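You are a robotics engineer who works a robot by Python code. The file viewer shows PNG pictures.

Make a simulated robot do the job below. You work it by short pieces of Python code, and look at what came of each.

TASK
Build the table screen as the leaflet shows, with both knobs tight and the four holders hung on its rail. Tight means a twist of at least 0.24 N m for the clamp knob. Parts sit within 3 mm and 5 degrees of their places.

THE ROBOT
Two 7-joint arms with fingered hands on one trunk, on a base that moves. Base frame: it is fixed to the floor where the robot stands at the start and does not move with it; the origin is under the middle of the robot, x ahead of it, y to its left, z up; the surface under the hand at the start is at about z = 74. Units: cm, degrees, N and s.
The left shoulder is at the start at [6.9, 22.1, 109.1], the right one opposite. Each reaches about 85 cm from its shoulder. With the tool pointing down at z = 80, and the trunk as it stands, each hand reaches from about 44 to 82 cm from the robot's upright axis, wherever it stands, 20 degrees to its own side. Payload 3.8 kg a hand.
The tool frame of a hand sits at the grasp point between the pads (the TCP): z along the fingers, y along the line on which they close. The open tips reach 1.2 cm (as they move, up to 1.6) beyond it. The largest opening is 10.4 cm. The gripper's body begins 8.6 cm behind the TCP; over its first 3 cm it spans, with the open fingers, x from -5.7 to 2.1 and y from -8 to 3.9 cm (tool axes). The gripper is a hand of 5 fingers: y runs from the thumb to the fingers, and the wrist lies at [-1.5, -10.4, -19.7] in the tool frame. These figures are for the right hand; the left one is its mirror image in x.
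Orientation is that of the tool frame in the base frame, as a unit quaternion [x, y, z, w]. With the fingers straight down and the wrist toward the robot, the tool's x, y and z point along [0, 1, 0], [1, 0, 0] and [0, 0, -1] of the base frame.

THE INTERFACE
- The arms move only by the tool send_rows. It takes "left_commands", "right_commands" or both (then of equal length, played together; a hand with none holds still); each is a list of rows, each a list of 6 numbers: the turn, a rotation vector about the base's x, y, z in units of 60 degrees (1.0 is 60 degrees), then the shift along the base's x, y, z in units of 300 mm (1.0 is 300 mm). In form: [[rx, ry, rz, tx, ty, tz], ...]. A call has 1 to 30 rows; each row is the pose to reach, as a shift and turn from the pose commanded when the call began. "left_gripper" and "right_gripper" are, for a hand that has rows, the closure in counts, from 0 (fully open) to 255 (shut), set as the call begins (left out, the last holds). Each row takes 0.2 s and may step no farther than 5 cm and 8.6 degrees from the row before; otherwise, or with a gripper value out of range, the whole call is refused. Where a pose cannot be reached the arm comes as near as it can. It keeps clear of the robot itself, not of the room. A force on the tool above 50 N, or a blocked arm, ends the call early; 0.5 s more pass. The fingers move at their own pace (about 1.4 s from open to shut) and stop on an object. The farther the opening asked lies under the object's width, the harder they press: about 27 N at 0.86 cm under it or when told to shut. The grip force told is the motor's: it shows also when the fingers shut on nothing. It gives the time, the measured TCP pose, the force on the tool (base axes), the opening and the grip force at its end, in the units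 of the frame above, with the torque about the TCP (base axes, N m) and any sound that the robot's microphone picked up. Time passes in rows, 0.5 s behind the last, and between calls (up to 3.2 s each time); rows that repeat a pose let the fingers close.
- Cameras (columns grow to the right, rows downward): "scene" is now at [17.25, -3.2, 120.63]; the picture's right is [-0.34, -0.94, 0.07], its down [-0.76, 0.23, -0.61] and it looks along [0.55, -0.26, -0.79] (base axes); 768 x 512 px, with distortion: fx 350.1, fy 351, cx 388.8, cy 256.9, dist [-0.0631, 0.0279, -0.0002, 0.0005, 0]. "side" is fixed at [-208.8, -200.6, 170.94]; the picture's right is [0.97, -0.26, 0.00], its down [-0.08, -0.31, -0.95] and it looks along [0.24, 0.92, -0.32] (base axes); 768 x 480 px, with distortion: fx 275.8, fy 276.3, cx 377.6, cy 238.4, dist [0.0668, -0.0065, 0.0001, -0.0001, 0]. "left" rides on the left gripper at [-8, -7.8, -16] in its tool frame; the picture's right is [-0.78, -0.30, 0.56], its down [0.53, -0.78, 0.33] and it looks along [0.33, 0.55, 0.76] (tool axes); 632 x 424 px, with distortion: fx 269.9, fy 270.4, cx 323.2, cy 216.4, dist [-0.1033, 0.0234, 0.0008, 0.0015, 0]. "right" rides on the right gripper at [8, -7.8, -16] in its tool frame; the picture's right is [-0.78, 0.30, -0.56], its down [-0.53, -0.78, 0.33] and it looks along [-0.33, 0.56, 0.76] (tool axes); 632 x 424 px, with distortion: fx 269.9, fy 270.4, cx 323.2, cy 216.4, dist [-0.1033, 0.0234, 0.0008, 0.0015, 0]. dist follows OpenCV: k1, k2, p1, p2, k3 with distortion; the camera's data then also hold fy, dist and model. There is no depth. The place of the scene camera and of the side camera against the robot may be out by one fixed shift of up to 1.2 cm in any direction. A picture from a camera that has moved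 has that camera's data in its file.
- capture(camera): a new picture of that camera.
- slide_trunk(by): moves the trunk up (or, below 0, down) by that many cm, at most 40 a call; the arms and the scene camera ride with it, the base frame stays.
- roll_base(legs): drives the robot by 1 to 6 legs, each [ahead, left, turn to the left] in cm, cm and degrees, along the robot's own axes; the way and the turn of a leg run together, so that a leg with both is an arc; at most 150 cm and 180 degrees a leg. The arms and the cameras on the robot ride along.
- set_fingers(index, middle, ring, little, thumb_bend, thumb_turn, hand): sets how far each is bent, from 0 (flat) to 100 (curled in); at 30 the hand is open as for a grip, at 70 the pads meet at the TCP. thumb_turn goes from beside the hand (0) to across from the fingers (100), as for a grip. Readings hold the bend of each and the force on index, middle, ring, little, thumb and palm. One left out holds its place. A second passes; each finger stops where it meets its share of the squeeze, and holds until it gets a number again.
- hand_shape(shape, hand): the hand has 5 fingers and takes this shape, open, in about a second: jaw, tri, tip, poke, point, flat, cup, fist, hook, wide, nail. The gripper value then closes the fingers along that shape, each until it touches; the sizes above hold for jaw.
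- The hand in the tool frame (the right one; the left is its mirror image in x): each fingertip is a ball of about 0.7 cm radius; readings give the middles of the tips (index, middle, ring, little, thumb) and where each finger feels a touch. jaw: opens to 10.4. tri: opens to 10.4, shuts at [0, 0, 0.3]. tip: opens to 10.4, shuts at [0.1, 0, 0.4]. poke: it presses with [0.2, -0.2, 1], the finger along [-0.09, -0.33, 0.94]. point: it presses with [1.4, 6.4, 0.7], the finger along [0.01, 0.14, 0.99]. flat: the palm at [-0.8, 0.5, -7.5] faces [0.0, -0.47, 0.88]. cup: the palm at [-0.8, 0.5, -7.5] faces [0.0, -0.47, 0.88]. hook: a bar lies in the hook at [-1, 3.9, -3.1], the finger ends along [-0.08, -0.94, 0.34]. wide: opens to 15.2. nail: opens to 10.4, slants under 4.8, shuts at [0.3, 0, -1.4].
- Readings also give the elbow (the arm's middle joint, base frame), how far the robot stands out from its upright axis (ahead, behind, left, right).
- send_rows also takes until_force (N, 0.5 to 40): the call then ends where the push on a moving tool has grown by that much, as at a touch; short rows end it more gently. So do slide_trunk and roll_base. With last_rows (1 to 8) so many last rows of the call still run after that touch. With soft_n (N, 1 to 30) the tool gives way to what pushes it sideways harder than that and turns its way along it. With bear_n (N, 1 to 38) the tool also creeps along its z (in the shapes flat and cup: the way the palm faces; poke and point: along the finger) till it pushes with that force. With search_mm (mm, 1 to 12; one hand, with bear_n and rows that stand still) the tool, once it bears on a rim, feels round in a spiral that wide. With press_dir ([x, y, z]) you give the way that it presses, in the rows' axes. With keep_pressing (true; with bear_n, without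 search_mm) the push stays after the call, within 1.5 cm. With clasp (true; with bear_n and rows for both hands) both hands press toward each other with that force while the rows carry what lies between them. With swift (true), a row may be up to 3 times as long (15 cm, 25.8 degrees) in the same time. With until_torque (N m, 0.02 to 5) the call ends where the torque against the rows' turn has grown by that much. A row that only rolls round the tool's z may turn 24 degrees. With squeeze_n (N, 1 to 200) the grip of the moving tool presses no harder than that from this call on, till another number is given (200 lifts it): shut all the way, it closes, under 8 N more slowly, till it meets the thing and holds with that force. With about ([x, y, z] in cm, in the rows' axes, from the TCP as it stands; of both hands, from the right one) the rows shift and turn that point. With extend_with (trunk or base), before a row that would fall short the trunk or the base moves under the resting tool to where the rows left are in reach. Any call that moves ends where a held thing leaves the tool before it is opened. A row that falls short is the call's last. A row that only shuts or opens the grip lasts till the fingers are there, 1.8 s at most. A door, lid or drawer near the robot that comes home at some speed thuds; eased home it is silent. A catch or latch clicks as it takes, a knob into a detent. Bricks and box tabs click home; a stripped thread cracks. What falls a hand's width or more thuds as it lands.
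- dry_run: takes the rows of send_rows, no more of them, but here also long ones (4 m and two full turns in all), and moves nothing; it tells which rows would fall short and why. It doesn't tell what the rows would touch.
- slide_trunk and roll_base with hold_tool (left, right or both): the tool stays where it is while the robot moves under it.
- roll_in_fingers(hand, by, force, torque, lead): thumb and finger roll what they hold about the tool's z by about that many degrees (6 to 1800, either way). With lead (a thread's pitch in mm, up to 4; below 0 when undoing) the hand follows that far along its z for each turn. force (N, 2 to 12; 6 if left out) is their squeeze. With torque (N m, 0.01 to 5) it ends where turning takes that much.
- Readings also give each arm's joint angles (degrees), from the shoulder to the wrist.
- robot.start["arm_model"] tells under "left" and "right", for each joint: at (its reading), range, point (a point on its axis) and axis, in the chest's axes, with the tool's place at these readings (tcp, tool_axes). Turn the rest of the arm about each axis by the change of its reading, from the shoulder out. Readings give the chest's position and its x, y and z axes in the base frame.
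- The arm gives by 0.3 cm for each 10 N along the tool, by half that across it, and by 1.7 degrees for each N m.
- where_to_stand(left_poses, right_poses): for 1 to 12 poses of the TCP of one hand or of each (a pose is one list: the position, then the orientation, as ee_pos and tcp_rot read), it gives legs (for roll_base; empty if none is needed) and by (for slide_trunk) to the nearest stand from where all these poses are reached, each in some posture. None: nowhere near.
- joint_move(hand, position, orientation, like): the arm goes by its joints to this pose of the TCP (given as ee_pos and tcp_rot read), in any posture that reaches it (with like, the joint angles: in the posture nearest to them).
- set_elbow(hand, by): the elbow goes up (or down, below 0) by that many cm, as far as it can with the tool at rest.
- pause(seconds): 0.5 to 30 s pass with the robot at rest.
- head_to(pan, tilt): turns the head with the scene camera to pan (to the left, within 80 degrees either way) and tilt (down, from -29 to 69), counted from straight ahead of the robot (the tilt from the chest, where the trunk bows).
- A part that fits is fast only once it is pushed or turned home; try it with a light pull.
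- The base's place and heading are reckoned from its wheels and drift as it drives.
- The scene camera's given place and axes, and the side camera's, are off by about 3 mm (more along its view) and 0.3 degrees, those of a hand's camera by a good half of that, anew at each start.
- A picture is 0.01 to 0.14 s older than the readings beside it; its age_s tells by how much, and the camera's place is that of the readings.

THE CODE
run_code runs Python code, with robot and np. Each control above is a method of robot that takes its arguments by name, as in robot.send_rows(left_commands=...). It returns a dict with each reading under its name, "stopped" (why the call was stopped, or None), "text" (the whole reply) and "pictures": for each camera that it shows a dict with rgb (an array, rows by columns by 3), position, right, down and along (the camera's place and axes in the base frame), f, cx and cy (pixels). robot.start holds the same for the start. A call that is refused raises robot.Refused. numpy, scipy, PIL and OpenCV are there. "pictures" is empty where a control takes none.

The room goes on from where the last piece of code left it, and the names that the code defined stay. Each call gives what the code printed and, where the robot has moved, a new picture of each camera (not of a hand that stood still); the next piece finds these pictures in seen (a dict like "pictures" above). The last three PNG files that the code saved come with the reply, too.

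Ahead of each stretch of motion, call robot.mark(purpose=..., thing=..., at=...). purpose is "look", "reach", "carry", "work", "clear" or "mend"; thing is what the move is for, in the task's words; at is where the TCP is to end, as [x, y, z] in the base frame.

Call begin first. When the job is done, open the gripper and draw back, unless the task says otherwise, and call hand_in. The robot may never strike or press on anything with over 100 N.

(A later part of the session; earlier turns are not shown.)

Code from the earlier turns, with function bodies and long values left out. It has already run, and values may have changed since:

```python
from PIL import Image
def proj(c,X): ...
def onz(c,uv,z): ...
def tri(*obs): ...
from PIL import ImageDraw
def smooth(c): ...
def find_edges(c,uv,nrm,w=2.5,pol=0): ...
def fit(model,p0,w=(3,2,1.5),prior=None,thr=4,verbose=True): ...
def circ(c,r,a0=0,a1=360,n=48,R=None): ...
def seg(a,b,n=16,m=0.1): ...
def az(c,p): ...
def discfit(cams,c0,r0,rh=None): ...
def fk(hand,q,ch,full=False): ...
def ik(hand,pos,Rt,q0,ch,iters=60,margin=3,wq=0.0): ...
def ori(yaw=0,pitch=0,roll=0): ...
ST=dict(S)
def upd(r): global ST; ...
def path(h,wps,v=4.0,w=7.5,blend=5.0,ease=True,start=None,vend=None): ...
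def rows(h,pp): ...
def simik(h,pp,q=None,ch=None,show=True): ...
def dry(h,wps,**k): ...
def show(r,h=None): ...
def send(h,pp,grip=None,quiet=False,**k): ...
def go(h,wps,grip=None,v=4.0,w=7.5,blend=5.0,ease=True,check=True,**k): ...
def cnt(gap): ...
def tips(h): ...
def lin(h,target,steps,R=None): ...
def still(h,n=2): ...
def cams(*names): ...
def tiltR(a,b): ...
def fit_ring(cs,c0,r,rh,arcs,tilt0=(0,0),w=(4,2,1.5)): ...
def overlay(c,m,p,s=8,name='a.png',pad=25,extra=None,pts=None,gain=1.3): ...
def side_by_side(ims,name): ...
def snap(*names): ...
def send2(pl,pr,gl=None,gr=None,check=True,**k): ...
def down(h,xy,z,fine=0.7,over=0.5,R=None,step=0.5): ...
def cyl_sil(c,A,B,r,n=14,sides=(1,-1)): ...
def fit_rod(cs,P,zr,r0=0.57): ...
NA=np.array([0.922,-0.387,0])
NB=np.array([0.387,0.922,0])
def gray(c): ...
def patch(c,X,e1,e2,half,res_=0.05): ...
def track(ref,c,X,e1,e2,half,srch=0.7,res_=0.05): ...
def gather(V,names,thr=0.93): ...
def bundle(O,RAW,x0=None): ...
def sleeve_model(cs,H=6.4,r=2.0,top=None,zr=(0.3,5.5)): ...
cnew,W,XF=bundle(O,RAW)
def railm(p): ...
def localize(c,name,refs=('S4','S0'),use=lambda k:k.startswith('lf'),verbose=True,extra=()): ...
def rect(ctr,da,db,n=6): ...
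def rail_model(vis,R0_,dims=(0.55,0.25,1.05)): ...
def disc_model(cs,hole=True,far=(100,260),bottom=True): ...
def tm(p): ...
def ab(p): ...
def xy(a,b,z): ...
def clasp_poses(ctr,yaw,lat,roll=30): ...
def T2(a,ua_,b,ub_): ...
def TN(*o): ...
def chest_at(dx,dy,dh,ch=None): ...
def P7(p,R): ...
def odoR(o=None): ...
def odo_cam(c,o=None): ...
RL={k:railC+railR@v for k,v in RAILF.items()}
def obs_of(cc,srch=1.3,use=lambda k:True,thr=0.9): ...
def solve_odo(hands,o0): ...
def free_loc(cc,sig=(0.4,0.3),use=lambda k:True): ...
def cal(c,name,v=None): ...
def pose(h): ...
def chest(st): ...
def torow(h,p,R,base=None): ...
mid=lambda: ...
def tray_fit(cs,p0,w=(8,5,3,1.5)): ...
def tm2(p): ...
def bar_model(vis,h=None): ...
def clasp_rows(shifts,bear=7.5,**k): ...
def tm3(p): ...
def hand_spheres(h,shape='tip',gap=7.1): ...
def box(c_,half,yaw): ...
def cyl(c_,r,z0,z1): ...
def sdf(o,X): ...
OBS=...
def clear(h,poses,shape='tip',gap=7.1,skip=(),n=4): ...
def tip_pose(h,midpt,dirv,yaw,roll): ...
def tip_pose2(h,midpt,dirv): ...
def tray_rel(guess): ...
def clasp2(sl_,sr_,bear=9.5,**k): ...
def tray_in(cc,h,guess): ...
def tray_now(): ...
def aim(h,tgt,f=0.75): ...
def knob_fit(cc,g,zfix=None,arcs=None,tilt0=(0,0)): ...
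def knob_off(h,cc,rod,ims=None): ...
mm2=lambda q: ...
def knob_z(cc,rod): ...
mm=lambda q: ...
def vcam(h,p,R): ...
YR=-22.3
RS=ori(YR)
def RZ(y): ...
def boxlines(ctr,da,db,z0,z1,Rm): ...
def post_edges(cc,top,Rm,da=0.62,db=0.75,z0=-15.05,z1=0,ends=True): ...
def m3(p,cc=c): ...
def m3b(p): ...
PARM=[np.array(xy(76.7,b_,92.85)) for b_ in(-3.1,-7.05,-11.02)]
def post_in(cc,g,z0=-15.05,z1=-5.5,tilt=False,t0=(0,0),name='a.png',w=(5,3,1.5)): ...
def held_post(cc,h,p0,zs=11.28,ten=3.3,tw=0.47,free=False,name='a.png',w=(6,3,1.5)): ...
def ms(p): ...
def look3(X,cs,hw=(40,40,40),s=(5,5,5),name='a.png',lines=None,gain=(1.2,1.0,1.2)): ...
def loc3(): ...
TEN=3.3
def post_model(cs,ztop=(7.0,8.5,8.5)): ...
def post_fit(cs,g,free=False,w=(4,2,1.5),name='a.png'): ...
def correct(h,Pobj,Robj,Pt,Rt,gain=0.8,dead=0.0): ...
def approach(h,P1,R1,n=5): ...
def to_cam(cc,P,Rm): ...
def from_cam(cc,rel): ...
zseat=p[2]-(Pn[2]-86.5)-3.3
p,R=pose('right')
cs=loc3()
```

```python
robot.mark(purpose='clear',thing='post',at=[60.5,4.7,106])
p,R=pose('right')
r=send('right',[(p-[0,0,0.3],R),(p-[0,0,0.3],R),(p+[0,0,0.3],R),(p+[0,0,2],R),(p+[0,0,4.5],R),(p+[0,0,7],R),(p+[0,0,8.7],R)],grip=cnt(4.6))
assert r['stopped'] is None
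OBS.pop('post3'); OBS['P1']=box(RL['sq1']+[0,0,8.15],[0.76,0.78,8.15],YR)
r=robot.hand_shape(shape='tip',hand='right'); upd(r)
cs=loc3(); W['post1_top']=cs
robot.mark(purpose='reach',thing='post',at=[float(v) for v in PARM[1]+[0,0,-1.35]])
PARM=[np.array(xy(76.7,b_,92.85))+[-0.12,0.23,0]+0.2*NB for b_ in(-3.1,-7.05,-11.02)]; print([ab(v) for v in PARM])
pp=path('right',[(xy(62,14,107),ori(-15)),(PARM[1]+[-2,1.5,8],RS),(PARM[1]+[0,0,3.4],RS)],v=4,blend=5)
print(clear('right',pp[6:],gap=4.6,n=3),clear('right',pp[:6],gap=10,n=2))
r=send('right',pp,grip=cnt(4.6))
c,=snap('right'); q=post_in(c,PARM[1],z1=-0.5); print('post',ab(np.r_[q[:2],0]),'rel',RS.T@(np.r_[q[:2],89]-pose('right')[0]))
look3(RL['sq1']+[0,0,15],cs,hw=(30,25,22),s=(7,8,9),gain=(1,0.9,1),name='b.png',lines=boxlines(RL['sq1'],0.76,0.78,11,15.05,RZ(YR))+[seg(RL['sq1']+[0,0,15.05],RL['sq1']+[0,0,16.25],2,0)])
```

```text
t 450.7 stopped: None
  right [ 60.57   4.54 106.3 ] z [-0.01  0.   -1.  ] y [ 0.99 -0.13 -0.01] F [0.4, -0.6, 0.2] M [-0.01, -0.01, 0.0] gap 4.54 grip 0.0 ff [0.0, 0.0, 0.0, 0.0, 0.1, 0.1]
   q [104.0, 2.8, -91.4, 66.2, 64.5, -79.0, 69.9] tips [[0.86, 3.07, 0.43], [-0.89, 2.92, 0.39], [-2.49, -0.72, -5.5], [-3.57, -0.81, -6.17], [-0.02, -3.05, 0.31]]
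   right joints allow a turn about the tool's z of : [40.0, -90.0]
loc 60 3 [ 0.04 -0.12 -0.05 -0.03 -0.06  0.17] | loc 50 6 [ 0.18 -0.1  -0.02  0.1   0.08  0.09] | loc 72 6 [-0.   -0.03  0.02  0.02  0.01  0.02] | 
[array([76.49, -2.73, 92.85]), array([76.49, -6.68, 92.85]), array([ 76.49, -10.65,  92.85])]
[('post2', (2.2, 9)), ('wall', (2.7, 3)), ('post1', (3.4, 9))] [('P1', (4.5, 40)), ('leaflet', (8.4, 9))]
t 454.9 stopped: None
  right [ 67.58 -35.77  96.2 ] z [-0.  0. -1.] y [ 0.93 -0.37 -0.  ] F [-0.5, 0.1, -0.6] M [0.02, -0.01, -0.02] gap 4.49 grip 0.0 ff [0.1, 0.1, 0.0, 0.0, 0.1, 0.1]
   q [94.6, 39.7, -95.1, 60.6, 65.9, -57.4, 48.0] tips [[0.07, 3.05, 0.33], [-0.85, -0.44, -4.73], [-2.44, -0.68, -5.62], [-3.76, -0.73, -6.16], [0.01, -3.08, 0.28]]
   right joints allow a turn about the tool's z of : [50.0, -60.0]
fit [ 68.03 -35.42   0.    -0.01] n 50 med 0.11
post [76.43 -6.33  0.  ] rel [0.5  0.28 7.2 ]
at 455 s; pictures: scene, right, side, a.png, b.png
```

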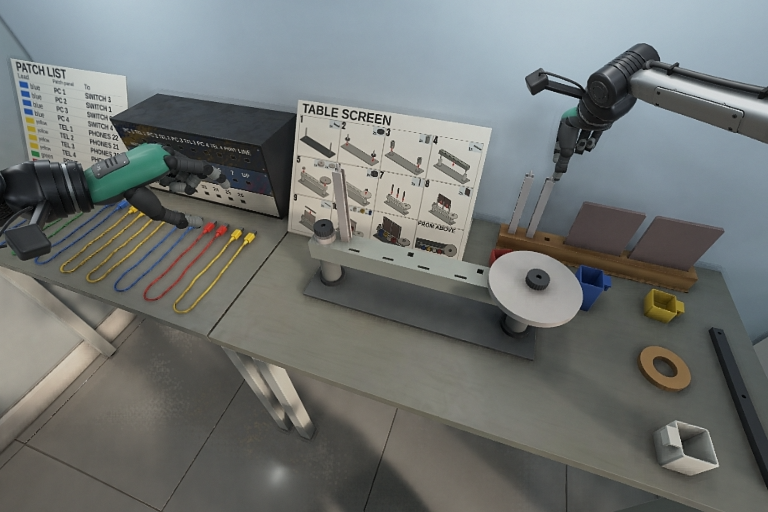

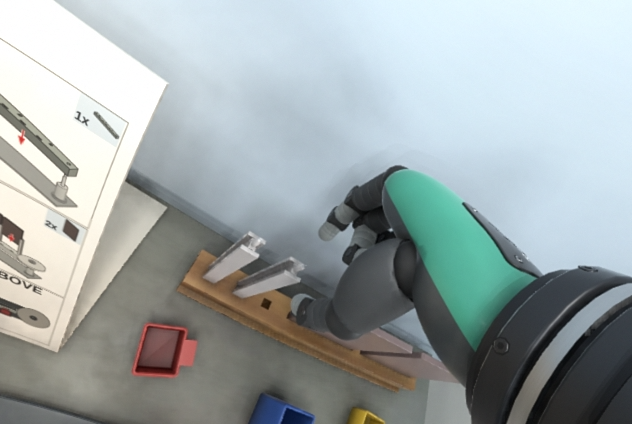

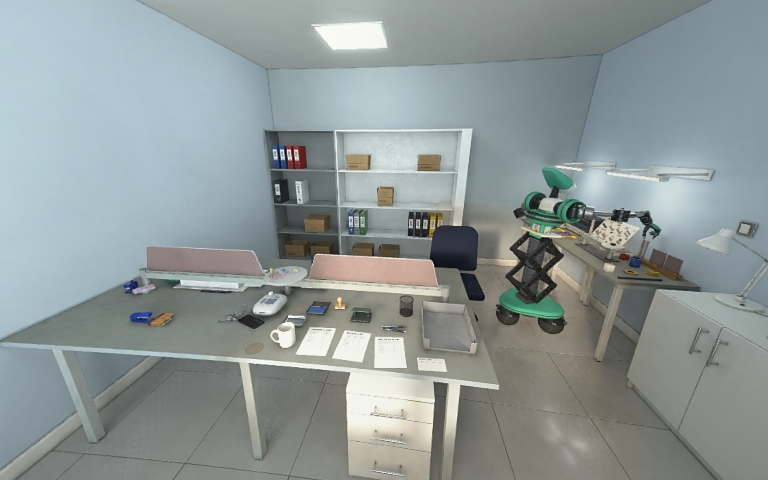

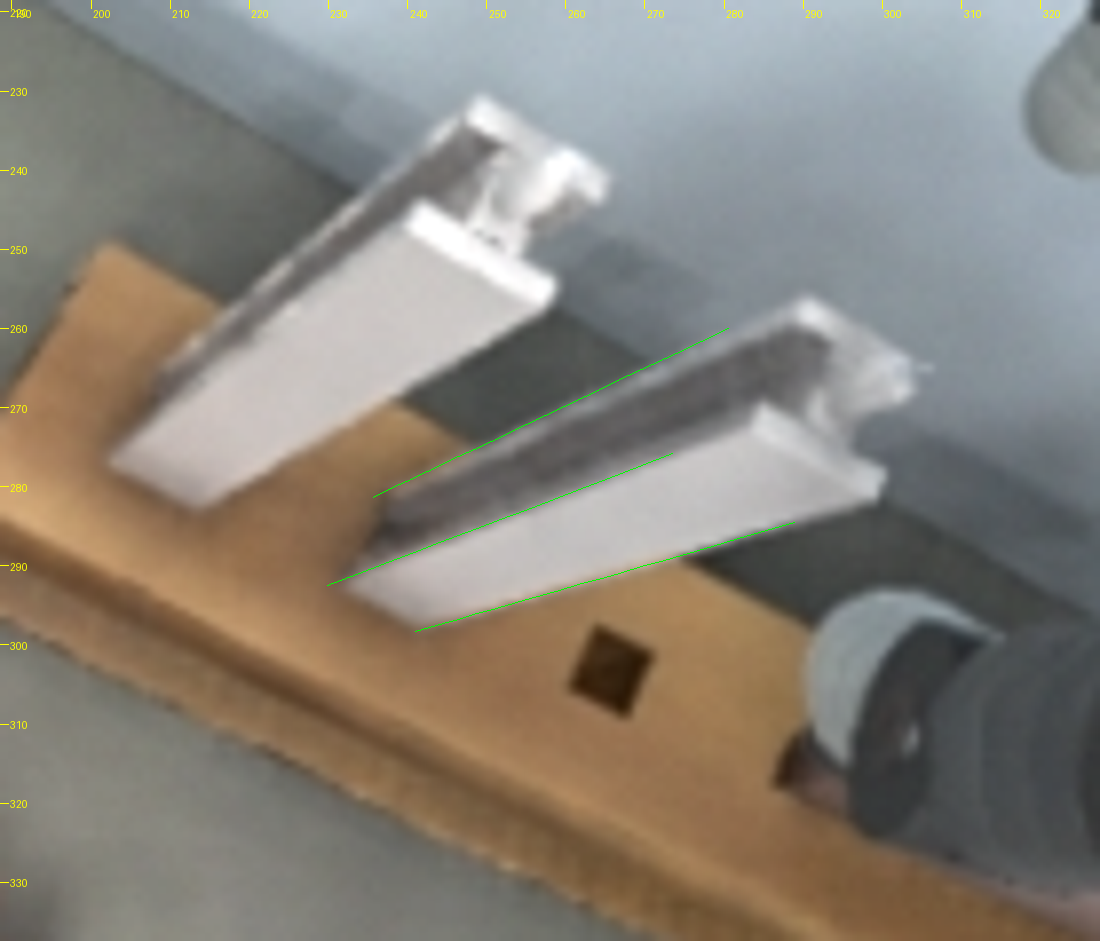

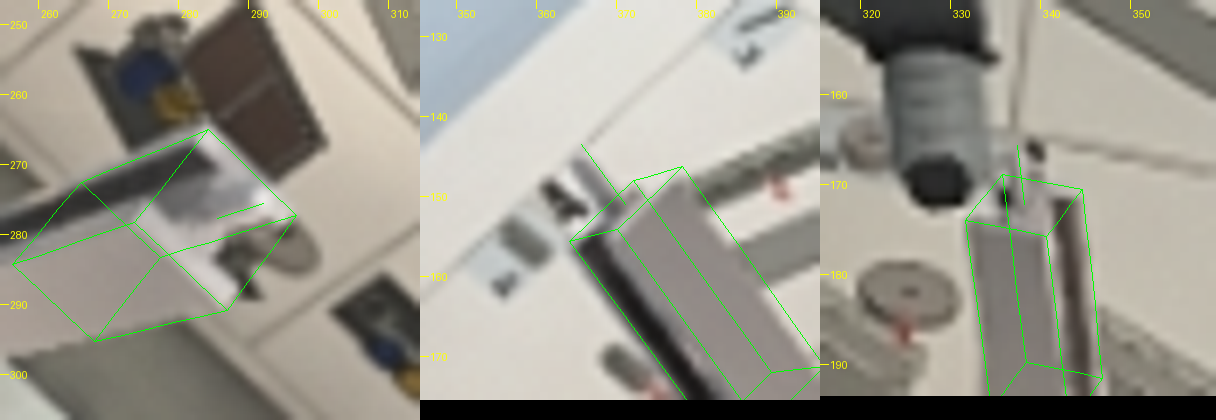

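```python
tgt=np.r_[q[:2],91.5]-RS@[0.05,0.0,0]
aP=aim('right',tgt,0.8)
pp=path('right',[([*aP,94.6],RS),([*aP,91.5],RS)],v=1.5,blend=0.8)
r=send('right',pp)
c,=snap('right'); q=post_in(c,np.r_[q[:2],92.85],z1=-2.5); rel=RS.T@(np.r_[q[:2],89]-pose('right')[0]); print('post',ab(np.r_[q[:2],0]),'rel',rel)
if r['stopped'] is None and np.abs(rel[:2]).max()<0.3:
    r=send('right',still('right',1),grip=255,squeeze_n=16)
    robot.mark(purpose='carry',thing='post',at=[55.6,-7.13,100.3])
    p,R=pose('right'); G0=(p.copy(),R.copy())
    r=send('right',[(p+[0,0,z],R) for z in(0.25,0.7,1.3,2.0,2.8,3.6,4.4,5.1,5.6)])
```

```text
t 456.6 stopped: None
  right [ 68.13 -35.2   91.64] z [ 0.  0. -1.] y [ 0.92 -0.38  0.  ] F [-0.9, 0.3, -0.2] M [0.0, -0.01, 0.01] gap 4.49 grip 0.1 ff [0.1, 0.1, 0.0, 0.0, 0.0, 0.0]
   q [90.0, 37.2, -95.4, 57.3, 63.2, -53.4, 50.4] tips [[0.07, 3.05, 0.33], [-0.85, -0.44, -4.73], [-2.44, -0.68, -5.62], [-3.76, -0.73, -6.16], [0.01, -3.08, 0.28]]
   right joints allow a turn about the tool's z of : [50.0, -50.0]
fit [ 67.95 -35.53   0.    -0.  ] n 52 med 0.06
post [76.4  -6.46  0.  ] rel [-0.37 -0.04  2.64]
at 457 s; pictures: scene, right, side, a.png
```

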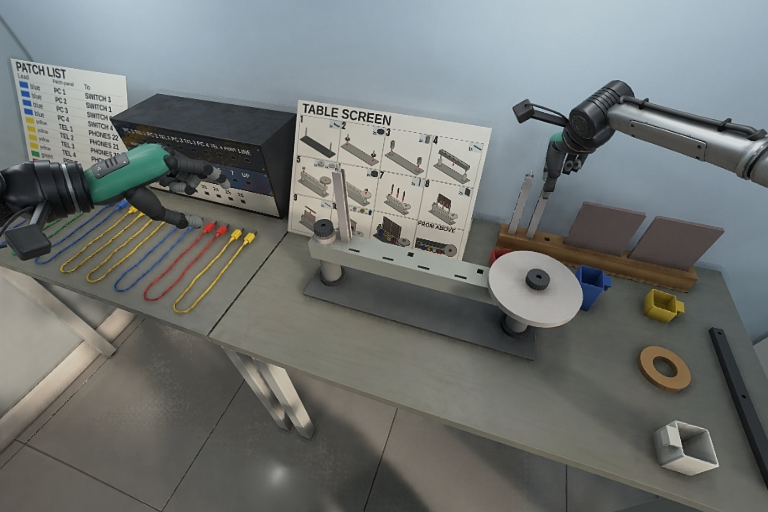

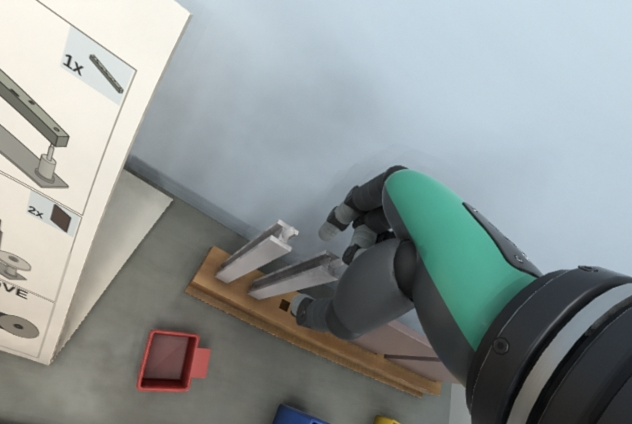

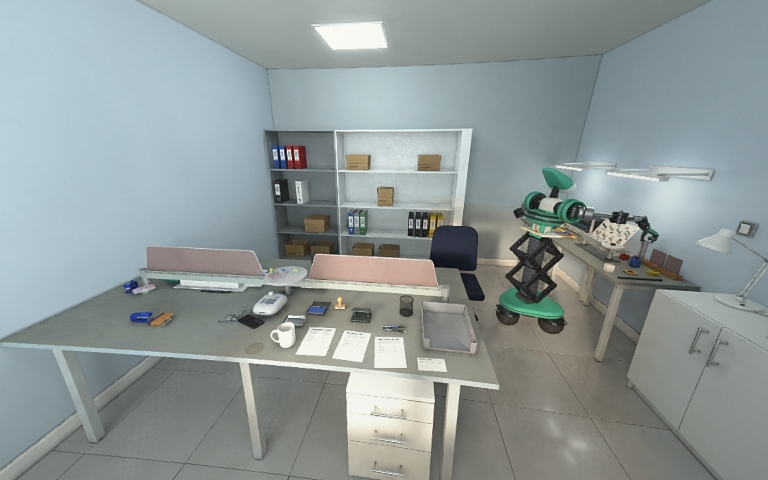

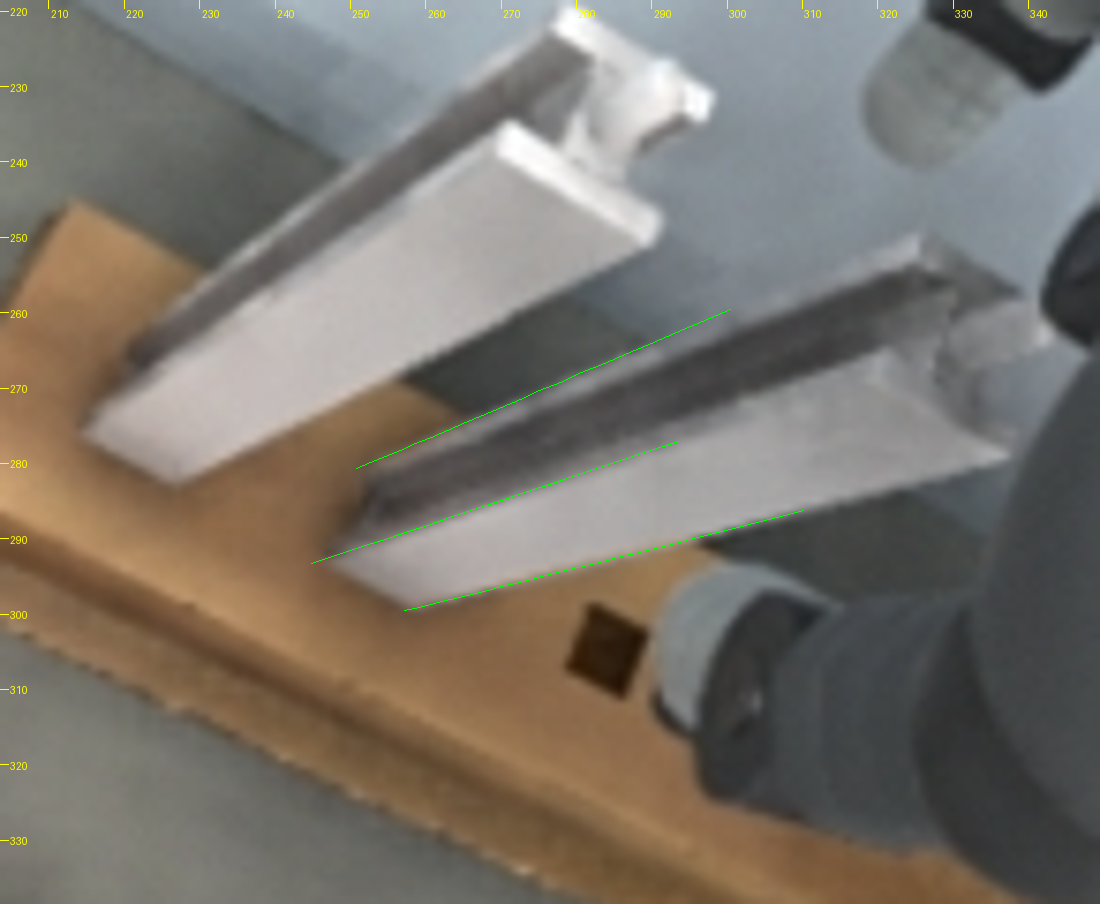

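```python
P,R=pose('right')
cn=[onz(c,uv,92.78) for uv in((325.5,249.5),(337.3,279))]; ctr=(cn[0]+cn[1])/2; rel2=RS.T@(ctr-P); print([RS.T@(v-P) for v in cn],rel2)
dx=(rel[0]+rel2[0])/2-0.05; print(dx)
r=send('right',[(P+RS@[dx*0.55,0,0.1],RS)]*2,grip=cnt(2.6))
c,=snap('right'); q=post_in(c,np.r_[q[:2],92.85],z1=-3.5); rel=RS.T@(np.r_[q[:2],89]-pose('right')[0]); print('rel',rel)
if r['stopped'] is None and np.abs(rel[:2]).max()<0.3:
    r=send('right',still('right',1),grip=255,squeeze_n=16)
    robot.mark(purpose='carry',thing='post',at=[55.6,-7.13,100.3])
    p,R=pose('right'); G0=(p.copy(),R.copy())
    r=send('right',[(p+[0,0,z],R) for z in(0.25,0.7,1.3,2.0,2.8,3.6,4.4,5.1,5.6)])
```

```text
[array([ 0.18,  0.92, -1.14]), array([-1.42, -0.56, -1.14])] [-0.62  0.18 -1.14]
-0.5445394015387611
t 457.5 stopped: None
  right [ 67.99 -35.66  91.56] z [ 0. -0. -1.] y [ 0.92 -0.38  0.  ] F [0.2, -0.1, 0.7] M [0.0, -0.01, 0.0] gap 2.8 grip 6.4 ff [0.0, 0.0, 0.1, 0.0, 0.1, 0.1]
   q [89.9, 37.6, -95.5, 57.6, 62.7, -53.4, 50.5] tips [[0.08, 1.91, 0.41], [-0.9, -0.45, -4.79], [-2.44, -0.68, -5.62], [-3.66, -0.83, -6.19], [0.0, -2.12, 0.24]]
   right joints allow a turn about the tool's z of : [50.0, -50.0]
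fit [ 68.   -35.43  -0.     0.  ] n 52 med 0.07
rel [ 0.21 -0.08  2.56]
t 458.6 stopped: None
  right [ 68.   -35.65  91.54] z [ 0. -0. -1.] y [ 0.92 -0.38  0.  ] F [0.2, 0.8, 0.1] M [0.0, 0.01, -0.03] gap 1.29 grip 15.9 ff [10.7, 0.0, 0.1, 0.1, 10.4, 0.0]
   q [89.9, 37.6, -95.5, 57.6, 62.7, -53.4, 50.6] tips [[0.11, 1.13, 0.38], [-0.89, -0.37, -4.87], [-2.52, -0.67, -5.61], [-3.65, -0.81, -6.46], [0.01, -1.51, 0.31]]
   left_mean force : [-0.06, -0.23, 0.09]
   right_mean force : [-0.16, -0.03, 0.24]
   right_touch : [[0.19, 0.75, 0.46], None, None, None, [0.03, -0.9, 0.32]]
   right joints allow a turn about the tool's z of : [50.0, -50.0]
t 460.9 stopped: None
  right [ 67.91 -35.56  97.33] z [ 0. -0. -1.] y [ 0.92 -0.38  0.  ] F [1.7, -0.6, -0.1] M [-0.03, 0.03, 0.01] gap 1.12 grip 15.6 ff [14.9, 0.1, 0.0, 0.0, 14.9, 0.1]
   q [94.3, 38.8, -93.6, 59.5, 64.7, -58.7, 47.8] tips [[0.49, 1.02, 0.38], [-0.92, -0.29, -5.73], [-2.47, -0.47, -6.58], [-3.67, -0.58, -7.08], [0.32, -1.38, 0.31]]
   right_touch : [[0.51, 0.67, 0.41], None, None, None, [0.43, -0.96, 0.33]]
   right joints allow a turn about the tool's z of : [50.0, -60.0]
at 461 s; pictures: scene, right, side, a.png
```

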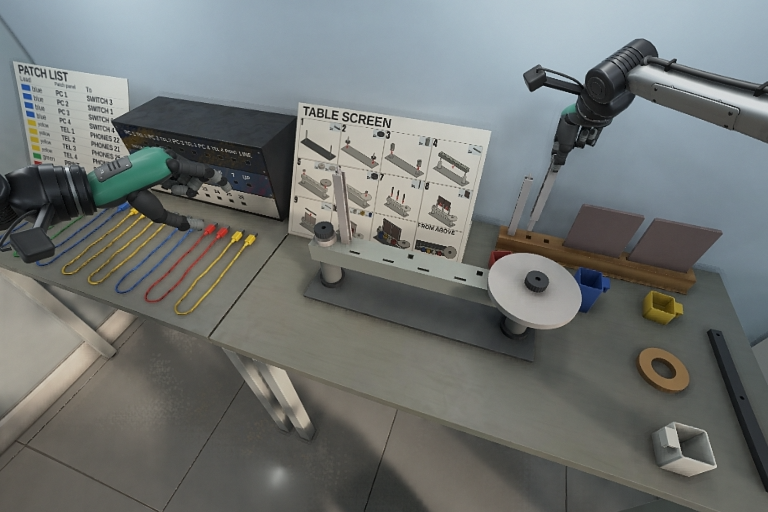

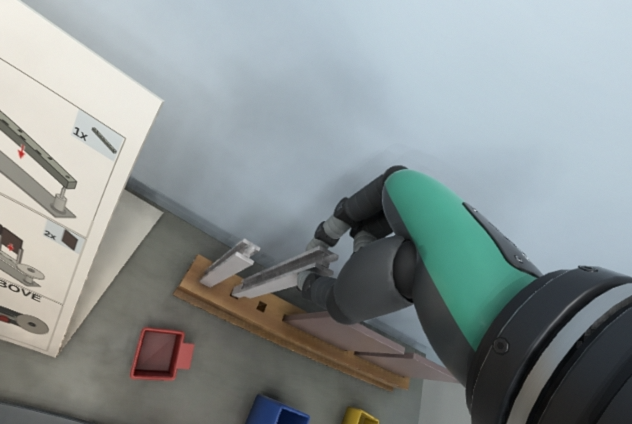

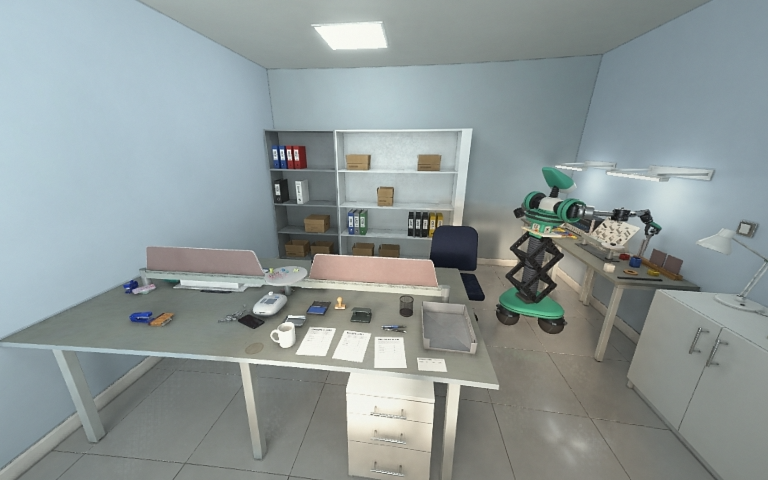

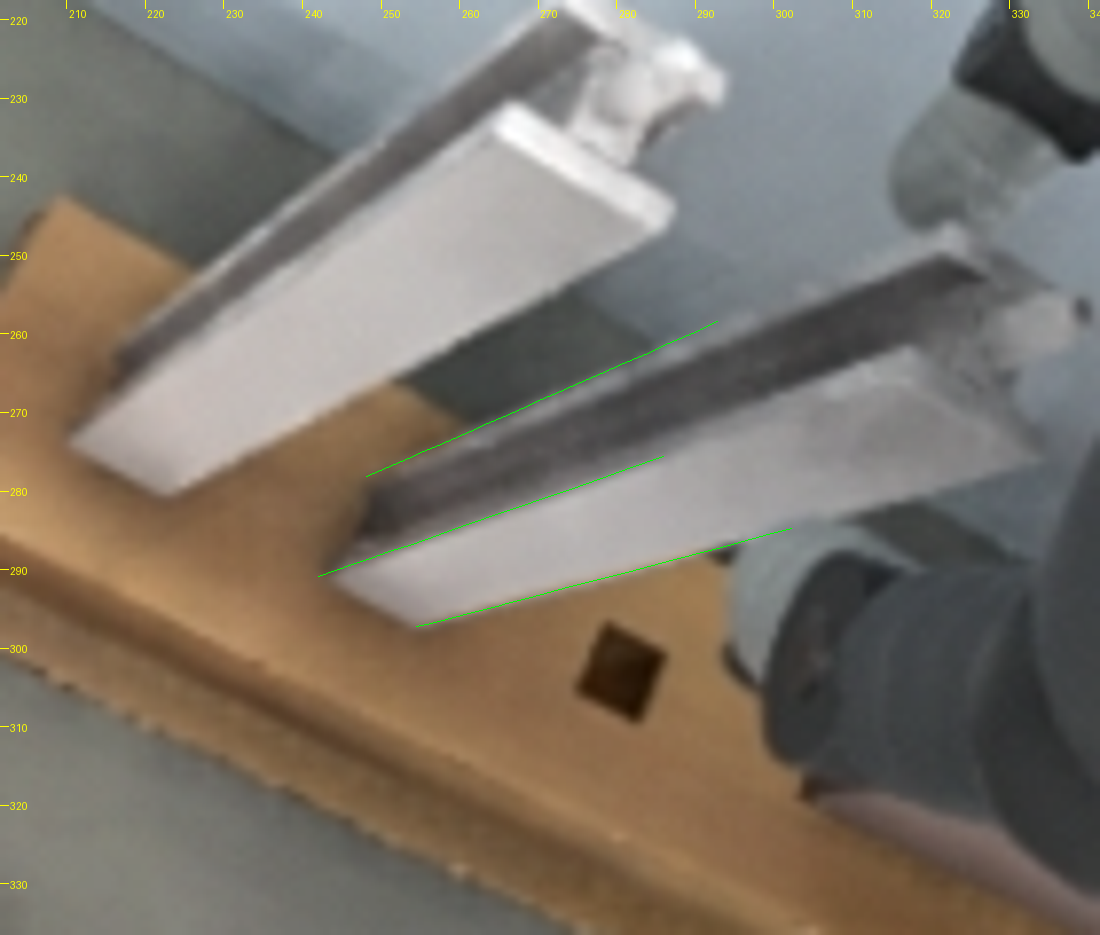

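```python
OBS.pop('post2')
tS=np.r_[RL['sq2'][:2]-0.35*NB[:2]+0.1*NA[:2],105.4]
pp=path('right',[(xy(72,-6.5,105),RS),(xy(57,10,109),RS),(tS+[0,0,2.5],RS),(tS,RS)],v=3.4,blend=5)
E=np.array([p_-[0,0,17.05] for p_,_ in pp]); print(len(pp),sorted([(round(float(sdf(o_,E).min()),1),k) for k,o_ in OBS.items()])[:4],clear('right',pp,gap=1.2,n=2))
d=robot.dry_run(right_commands=rows('right',pp)); print(d['text'][:40])
r=send('right',pp,squeeze_n=10)
cs=loc3(); q=post_fit(cs,[*RL['sq2'][:2],pose('right')[0][2]-17.05,0,0,0],w=(6,3,1.5)); print('off',ab(RL['sq2']-q[:3]))
look3(RL['sq2']+[0,0,4],cs,hw=(32,45,32),s=(7,5,7),name='b.png')
```

```text
14 [(1.8, 'rail'), (3.2, 'post1'), (3.5, 'rack'), (6.8, 'tray')] [('wall', (4.0, 33)), ('post1', (4.1, 9))]
every row is in reach
right fingertips a
t 464.1 stopped: None
  right [ 55.73  -7.67 105.18] z [ 0.  0. -1.] y [ 0.93 -0.38  0.  ] F [-0.4, -0.2, -0.5] M [-0.02, -0.03, 0.01] gap 1.27 grip 9.5 ff [9.2, 0.0, 0.1, 0.0, 9.2, 0.1]
   q [104.7, 24.8, -93.4, 93.4, 61.8, -88.1, 87.4] tips [[0.14, 1.14, 0.37], [-0.86, -0.15, -5.76], [-2.47, -0.47, -6.58], [-3.67, -0.58, -7.08], [0.13, -1.34, 0.31]]
   right_touch : [[0.12, 0.78, 0.39], None, None, None, [0.12, -0.95, 0.26]]
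   right joints allow a turn about the tool's z of : [90.0, -150.0]
loc 81 6 [ 0.06 -0.11 -0.    0.03 -0.03  0.11] | loc 50 6 [ 0.09 -0.17 -0.02  0.12  0.05  0.16] | loc 71 6 [-0.06 -0.07  0.02  0.03 -0.03  0.03] | 
fit [ 55.49  -7.54  87.8    2.25   0.95 -21.95   3.3    0.56] n 169 med 0.32
tenon end [54.08 14.52 87.8 ] axis [ 1.74 -1.7  57.25] yaw -21.9539749631089
off [-0.06  0.42 -1.29]
at 464 s; pictures: scene, right, side, a.png, b.png
```

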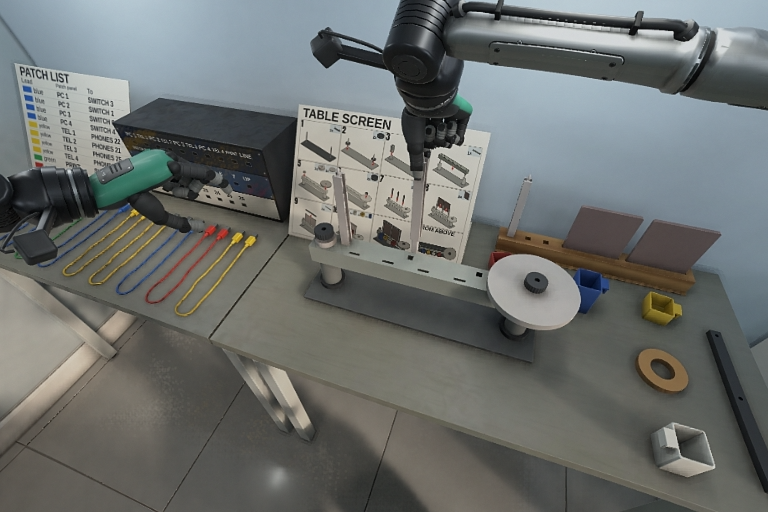

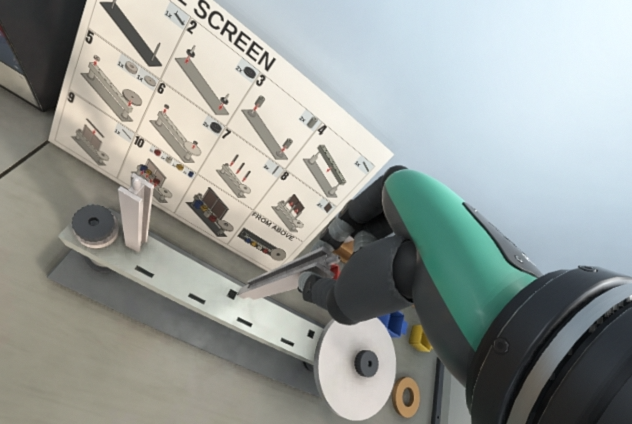

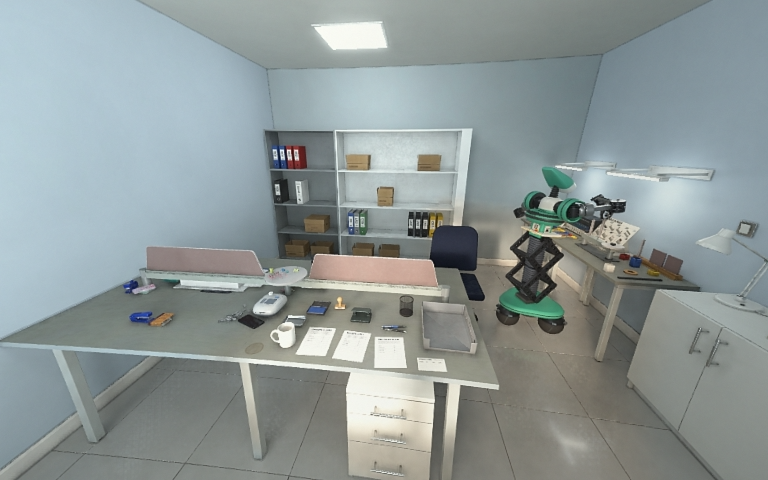

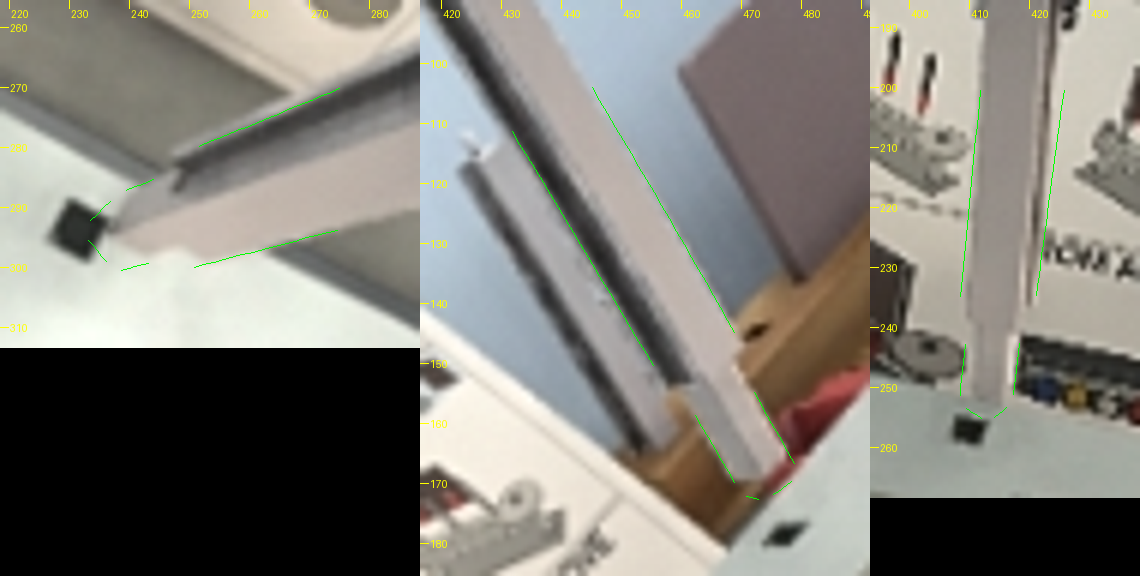

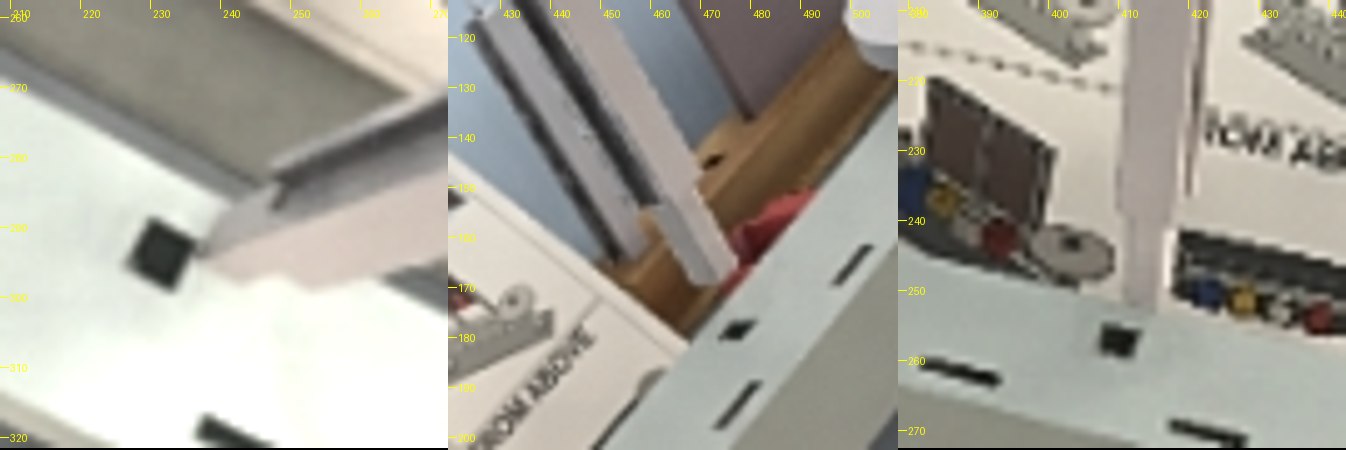

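```python
TW=0.46
def post_model(cs,ztop=(9.0,10.5,10.5),hb=0.74):
    def m(p):
        Rm=tiltR(p[3],p[4])@RZ(YR+p[5]); o_=np.array(p[:3]); T=lambda *v:o_+Rm@np.array(v,float); L=[]; ten=p[6]; t=p[7]
        for cc,zt in zip(cs,ztop):
            L+=post_edges(cc,o_,Rm,hb,hb,ten+0.6,ten+zt)
            v=Rm.T@(cc['position']-o_); steep=v[2]/np.linalg.norm(v[:2])
            L+=[(e[0],e[1][::3]) for e in post_edges(cc,o_,Rm,t,t,0.4,ten-0.3-0.35*steep)]
            sb=np.sign(v[1])
            L.append((cc,seg(T(-t+.06,-t,0),T(-t+.06,t,0),5,0.25)))
            if abs(v[1])>0.3*abs(v[0]): L.append((cc,seg(T(-t,sb*(t-.06),0),T(t,sb*(t-.06),0),4,0.25)))
        return L
    return m
def post_fit(cs,g,w=(2,1.5,1.2),name='a.png',ky=0.3):
    m=post_model(cs)
    q=fit(m,list(g)+[TEN,TW],w=w,thr=3,prior=lambda q:[(q[5]-g[5])*ky,(q[6]-TEN)*60,(q[7]-TW)*200])
    side_by_side([overlay(cc,m,q,s=6,name=None,pad=10,gain=1.1) for cc in cs],name)
    Rm=tiltR(q[3],q[4]); print('tenon end',ab(q[:3]),'axis',ab(Rm[:,2])*57.3,'yaw',q[5]); return q
X,e=tri((cs[0],(236.8,294.6)),(cs[1],(473.5,169.3)),(cs[2],(409.5,252.5))); print(ab(X),e)
g=X+RZ(YR)@[0.44,-0.44,0]
q=post_fit(cs,[*g,0,0,0]); print('off',ab(RL['sq2']-q[:3]),'tcp',ab(pose('right')[0]))
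```

```text
[53.77 14.9  88.24] [array([-1.4,  0.2]), array([0.5, 0.2]), array([ 0.9, -0.8])]
fit [ 55.56  -7.74  88.16   0.59   0.38 -10.03   3.3    0.46] n 178 med 0.24
tenon end [54.22 14.37 88.16] axis [ 0.58 -0.39 57.3 ] yaw -10.031186277413974
off [-0.2   0.58 -1.66] tcp [ 54.35  14.5  105.18]
at 464 s; pictures: a.png
```

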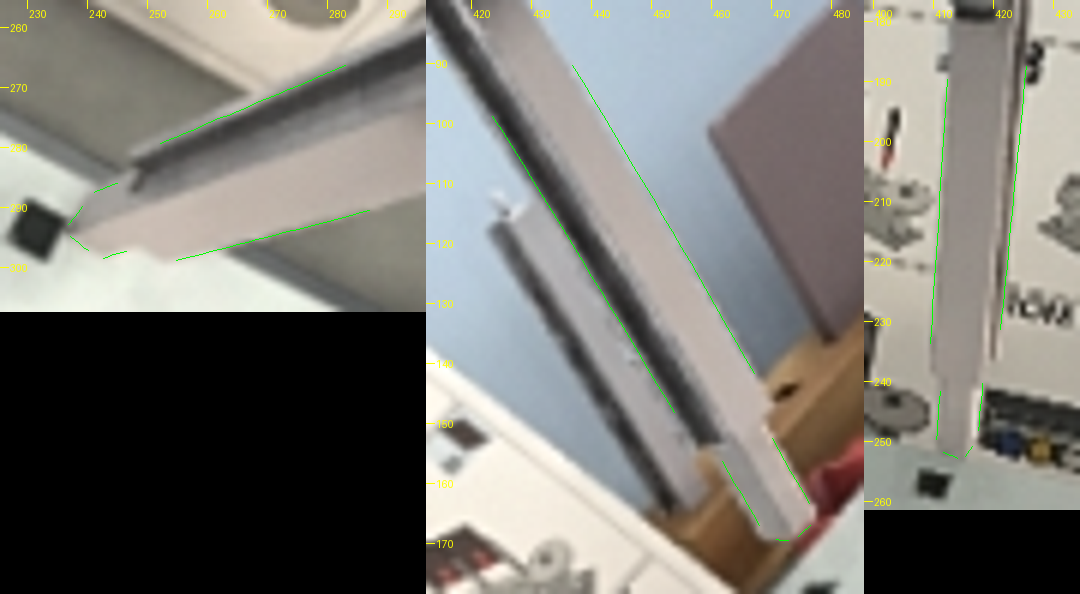

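```python
from scipy.ndimage import map_coordinates
def profiles(cs,o_,Rm,z0,z1,name='a.png',hb=0.74,gi=0.46):
    im=Image.new('RGB',(1200,260*len(cs)),(255,255,255)); d=ImageDraw.Draw(im); out=[]
    for k,cc in enumerate(cs):
        ax=Rm[:,2]; v=cc['position']-o_; v=v-ax*(v@ax); D=np.linalg.norm(v); v/=D; u=np.cross(ax,v)
        s_=np.linspace(-1.5,1.5,301); zs=np.linspace(z0,z1,40)
        X=o_+s_[None,:,None]*u+zs[:,None,None]*ax; uv=proj(cc,X.reshape(-1,3))
        g=cc['rgb'].astype(float); ch=[np.median(map_coordinates(g[...,j],[uv[:,1],uv[:,0]],order=3).reshape(40,-1),0) for j in range(3)]
        for j,col in enumerate(((255,0,0),(0,160,0),(0,0,255))): d.line([(600+a_*380,260*k+258-b_) for a_,b_ in zip(s_,ch[j])],fill=col)
        for yw,col,y0 in((0,(0,0,0),0),(-5,(150,150,0),20),(-10,(200,0,200),40),(5,(0,180,180),60)):
            Ry=Rm@RZ(yw); sb=np.sign((Rm.T@v)[1])
            for a_,b_ in((-hb,-sb*hb),(-hb,sb*hb),(-gi,sb*hb),(gi,sb*hb),(hb,sb*hb)):
                w_=Ry@[a_,b_,0]; x=(w_@u)*D/(D-w_@v); d.line([(600+x*380,260*k+y0),(600+x*380,260*k+y0+(250 if yw==0 else 20))],fill=col)
    im.save(name)
profiles(cs,q[:3],tiltR(q[3],q[4])@RZ(YR),5,12)
profiles(cs[1:],RL['sq1'],RZ(YR),2,12,name='b.png')
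```

```text
at 464 s; pictures: a.png, b.png
```

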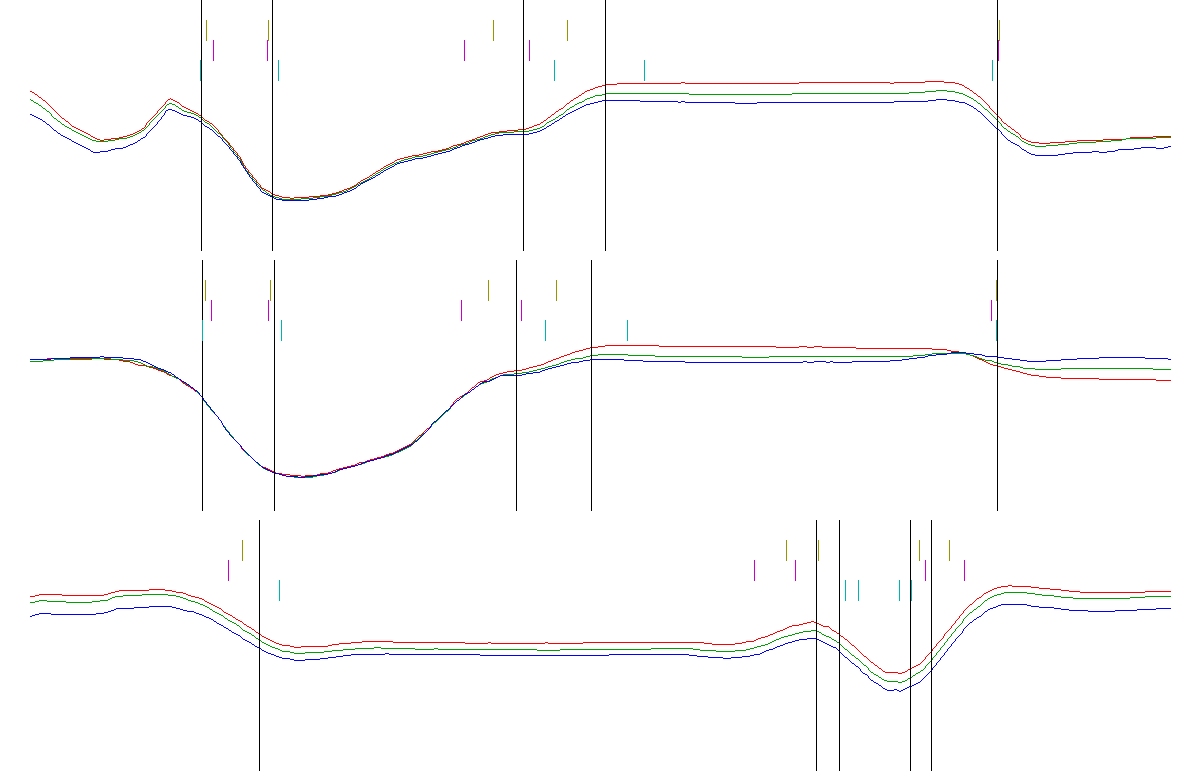

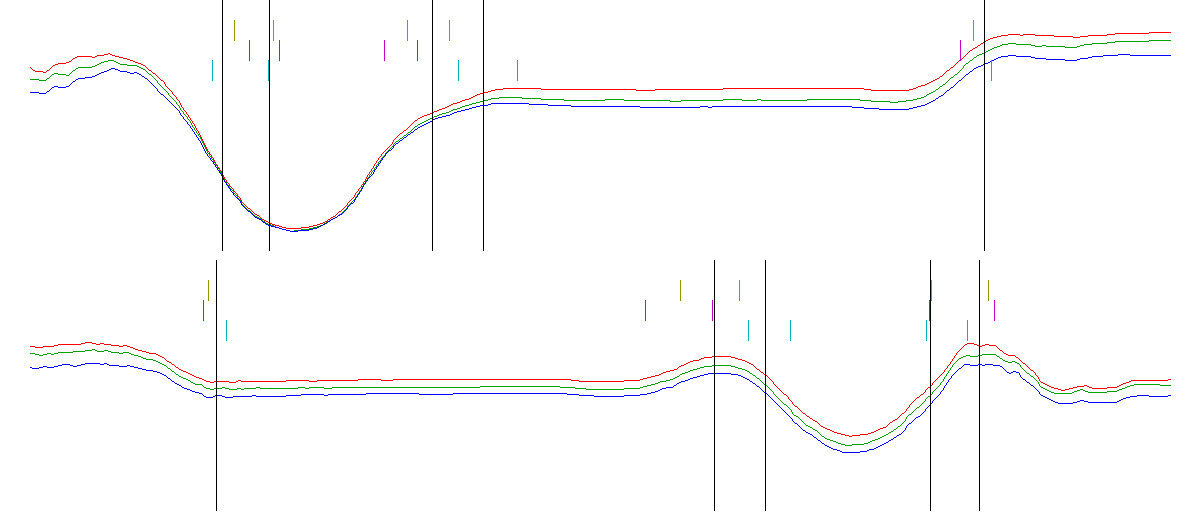

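```python
q[5]=-2; q[:2]+=(0.03*NA+0.04*NB)[:2]
REL=to_cam(cs[0],q[:3],tiltR(q[3],q[4])@RZ(YR+q[5]))
P1,R1=correct('right',q[:3],tiltR(q[3],q[4])@RZ(q[5]),RL['sq2']+[0,0,0.5],np.eye(3),0.7)
r=send('right',approach('right',P1,R1,5),until_force=3)
def post_check(key):
    cs=loc3(); Pn,Rn=from_cam(cs[0],REL); print('pred tenon end',ab(Pn),'off',ab(RL[key]-Pn),'axis',ab(Rn[:,2])*57.3,'yaw',np.degrees(np.arctan2(Rn[1,0],Rn[0,0]))-YR)
    look3(RL[key]+[0,0,1.5],cs,hw=(16,18,16),s=(13,11,13),name='a.png',gain=(1,0.9,1))
    look3(RL[key]+[0,0,1.5],cs,hw=(16,18,16),s=(13,11,13),name='b.png',gain=(1,0.9,1),lines=boxlines(Pn,0.46,0.46,0,3.3,Rn)+boxlines(Pn,0.74,0.74,3.3,8,Rn))
    return cs,Pn,Rn
cs,Pn,Rn=post_check('sq2')
```

```text
t 465.3 stopped: None
  right [ 55.54  -7.04 104.03] z [ 0.01 -0.   -1.  ] y [ 0.94 -0.35  0.01] F [-0.3, -0.9, -0.9] M [0.0, 0.0, -0.01] gap 1.27 grip 10.1 ff [9.2, 0.1, 0.0, 0.0, 9.2, 0.1]
   q [103.6, 24.6, -94.0, 94.2, 60.3, -86.7, 87.3] tips [[0.14, 1.14, 0.37], [-0.86, -0.15, -5.76], [-2.47, -0.47, -6.58], [-3.67, -0.58, -7.08], [0.13, -1.34, 0.31]]
   right_touch : [[0.11, 0.68, 0.32], None, None, None, [0.1, -0.88, 0.24]]
   right joints allow a turn about the tool's z of : [90.0, -150.0]
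loc 78 5 [ 0.09 -0.28 -0.15  0.04 -0.09  0.12] | loc 49 5 [ 0.15 -0.14 -0.04  0.12  0.05  0.15] | loc 71 6 [ 0.02 -0.04  0.04  0.02  0.03  0.02] | 
pred tenon end [54.11 14.95 86.98] off [-0.09 -0.01 -0.48] axis [-0.04 -0.33 57.3 ] yaw -0.09934414471037556
at 465 s; pictures: scene, right, side, a.png, b.png
```

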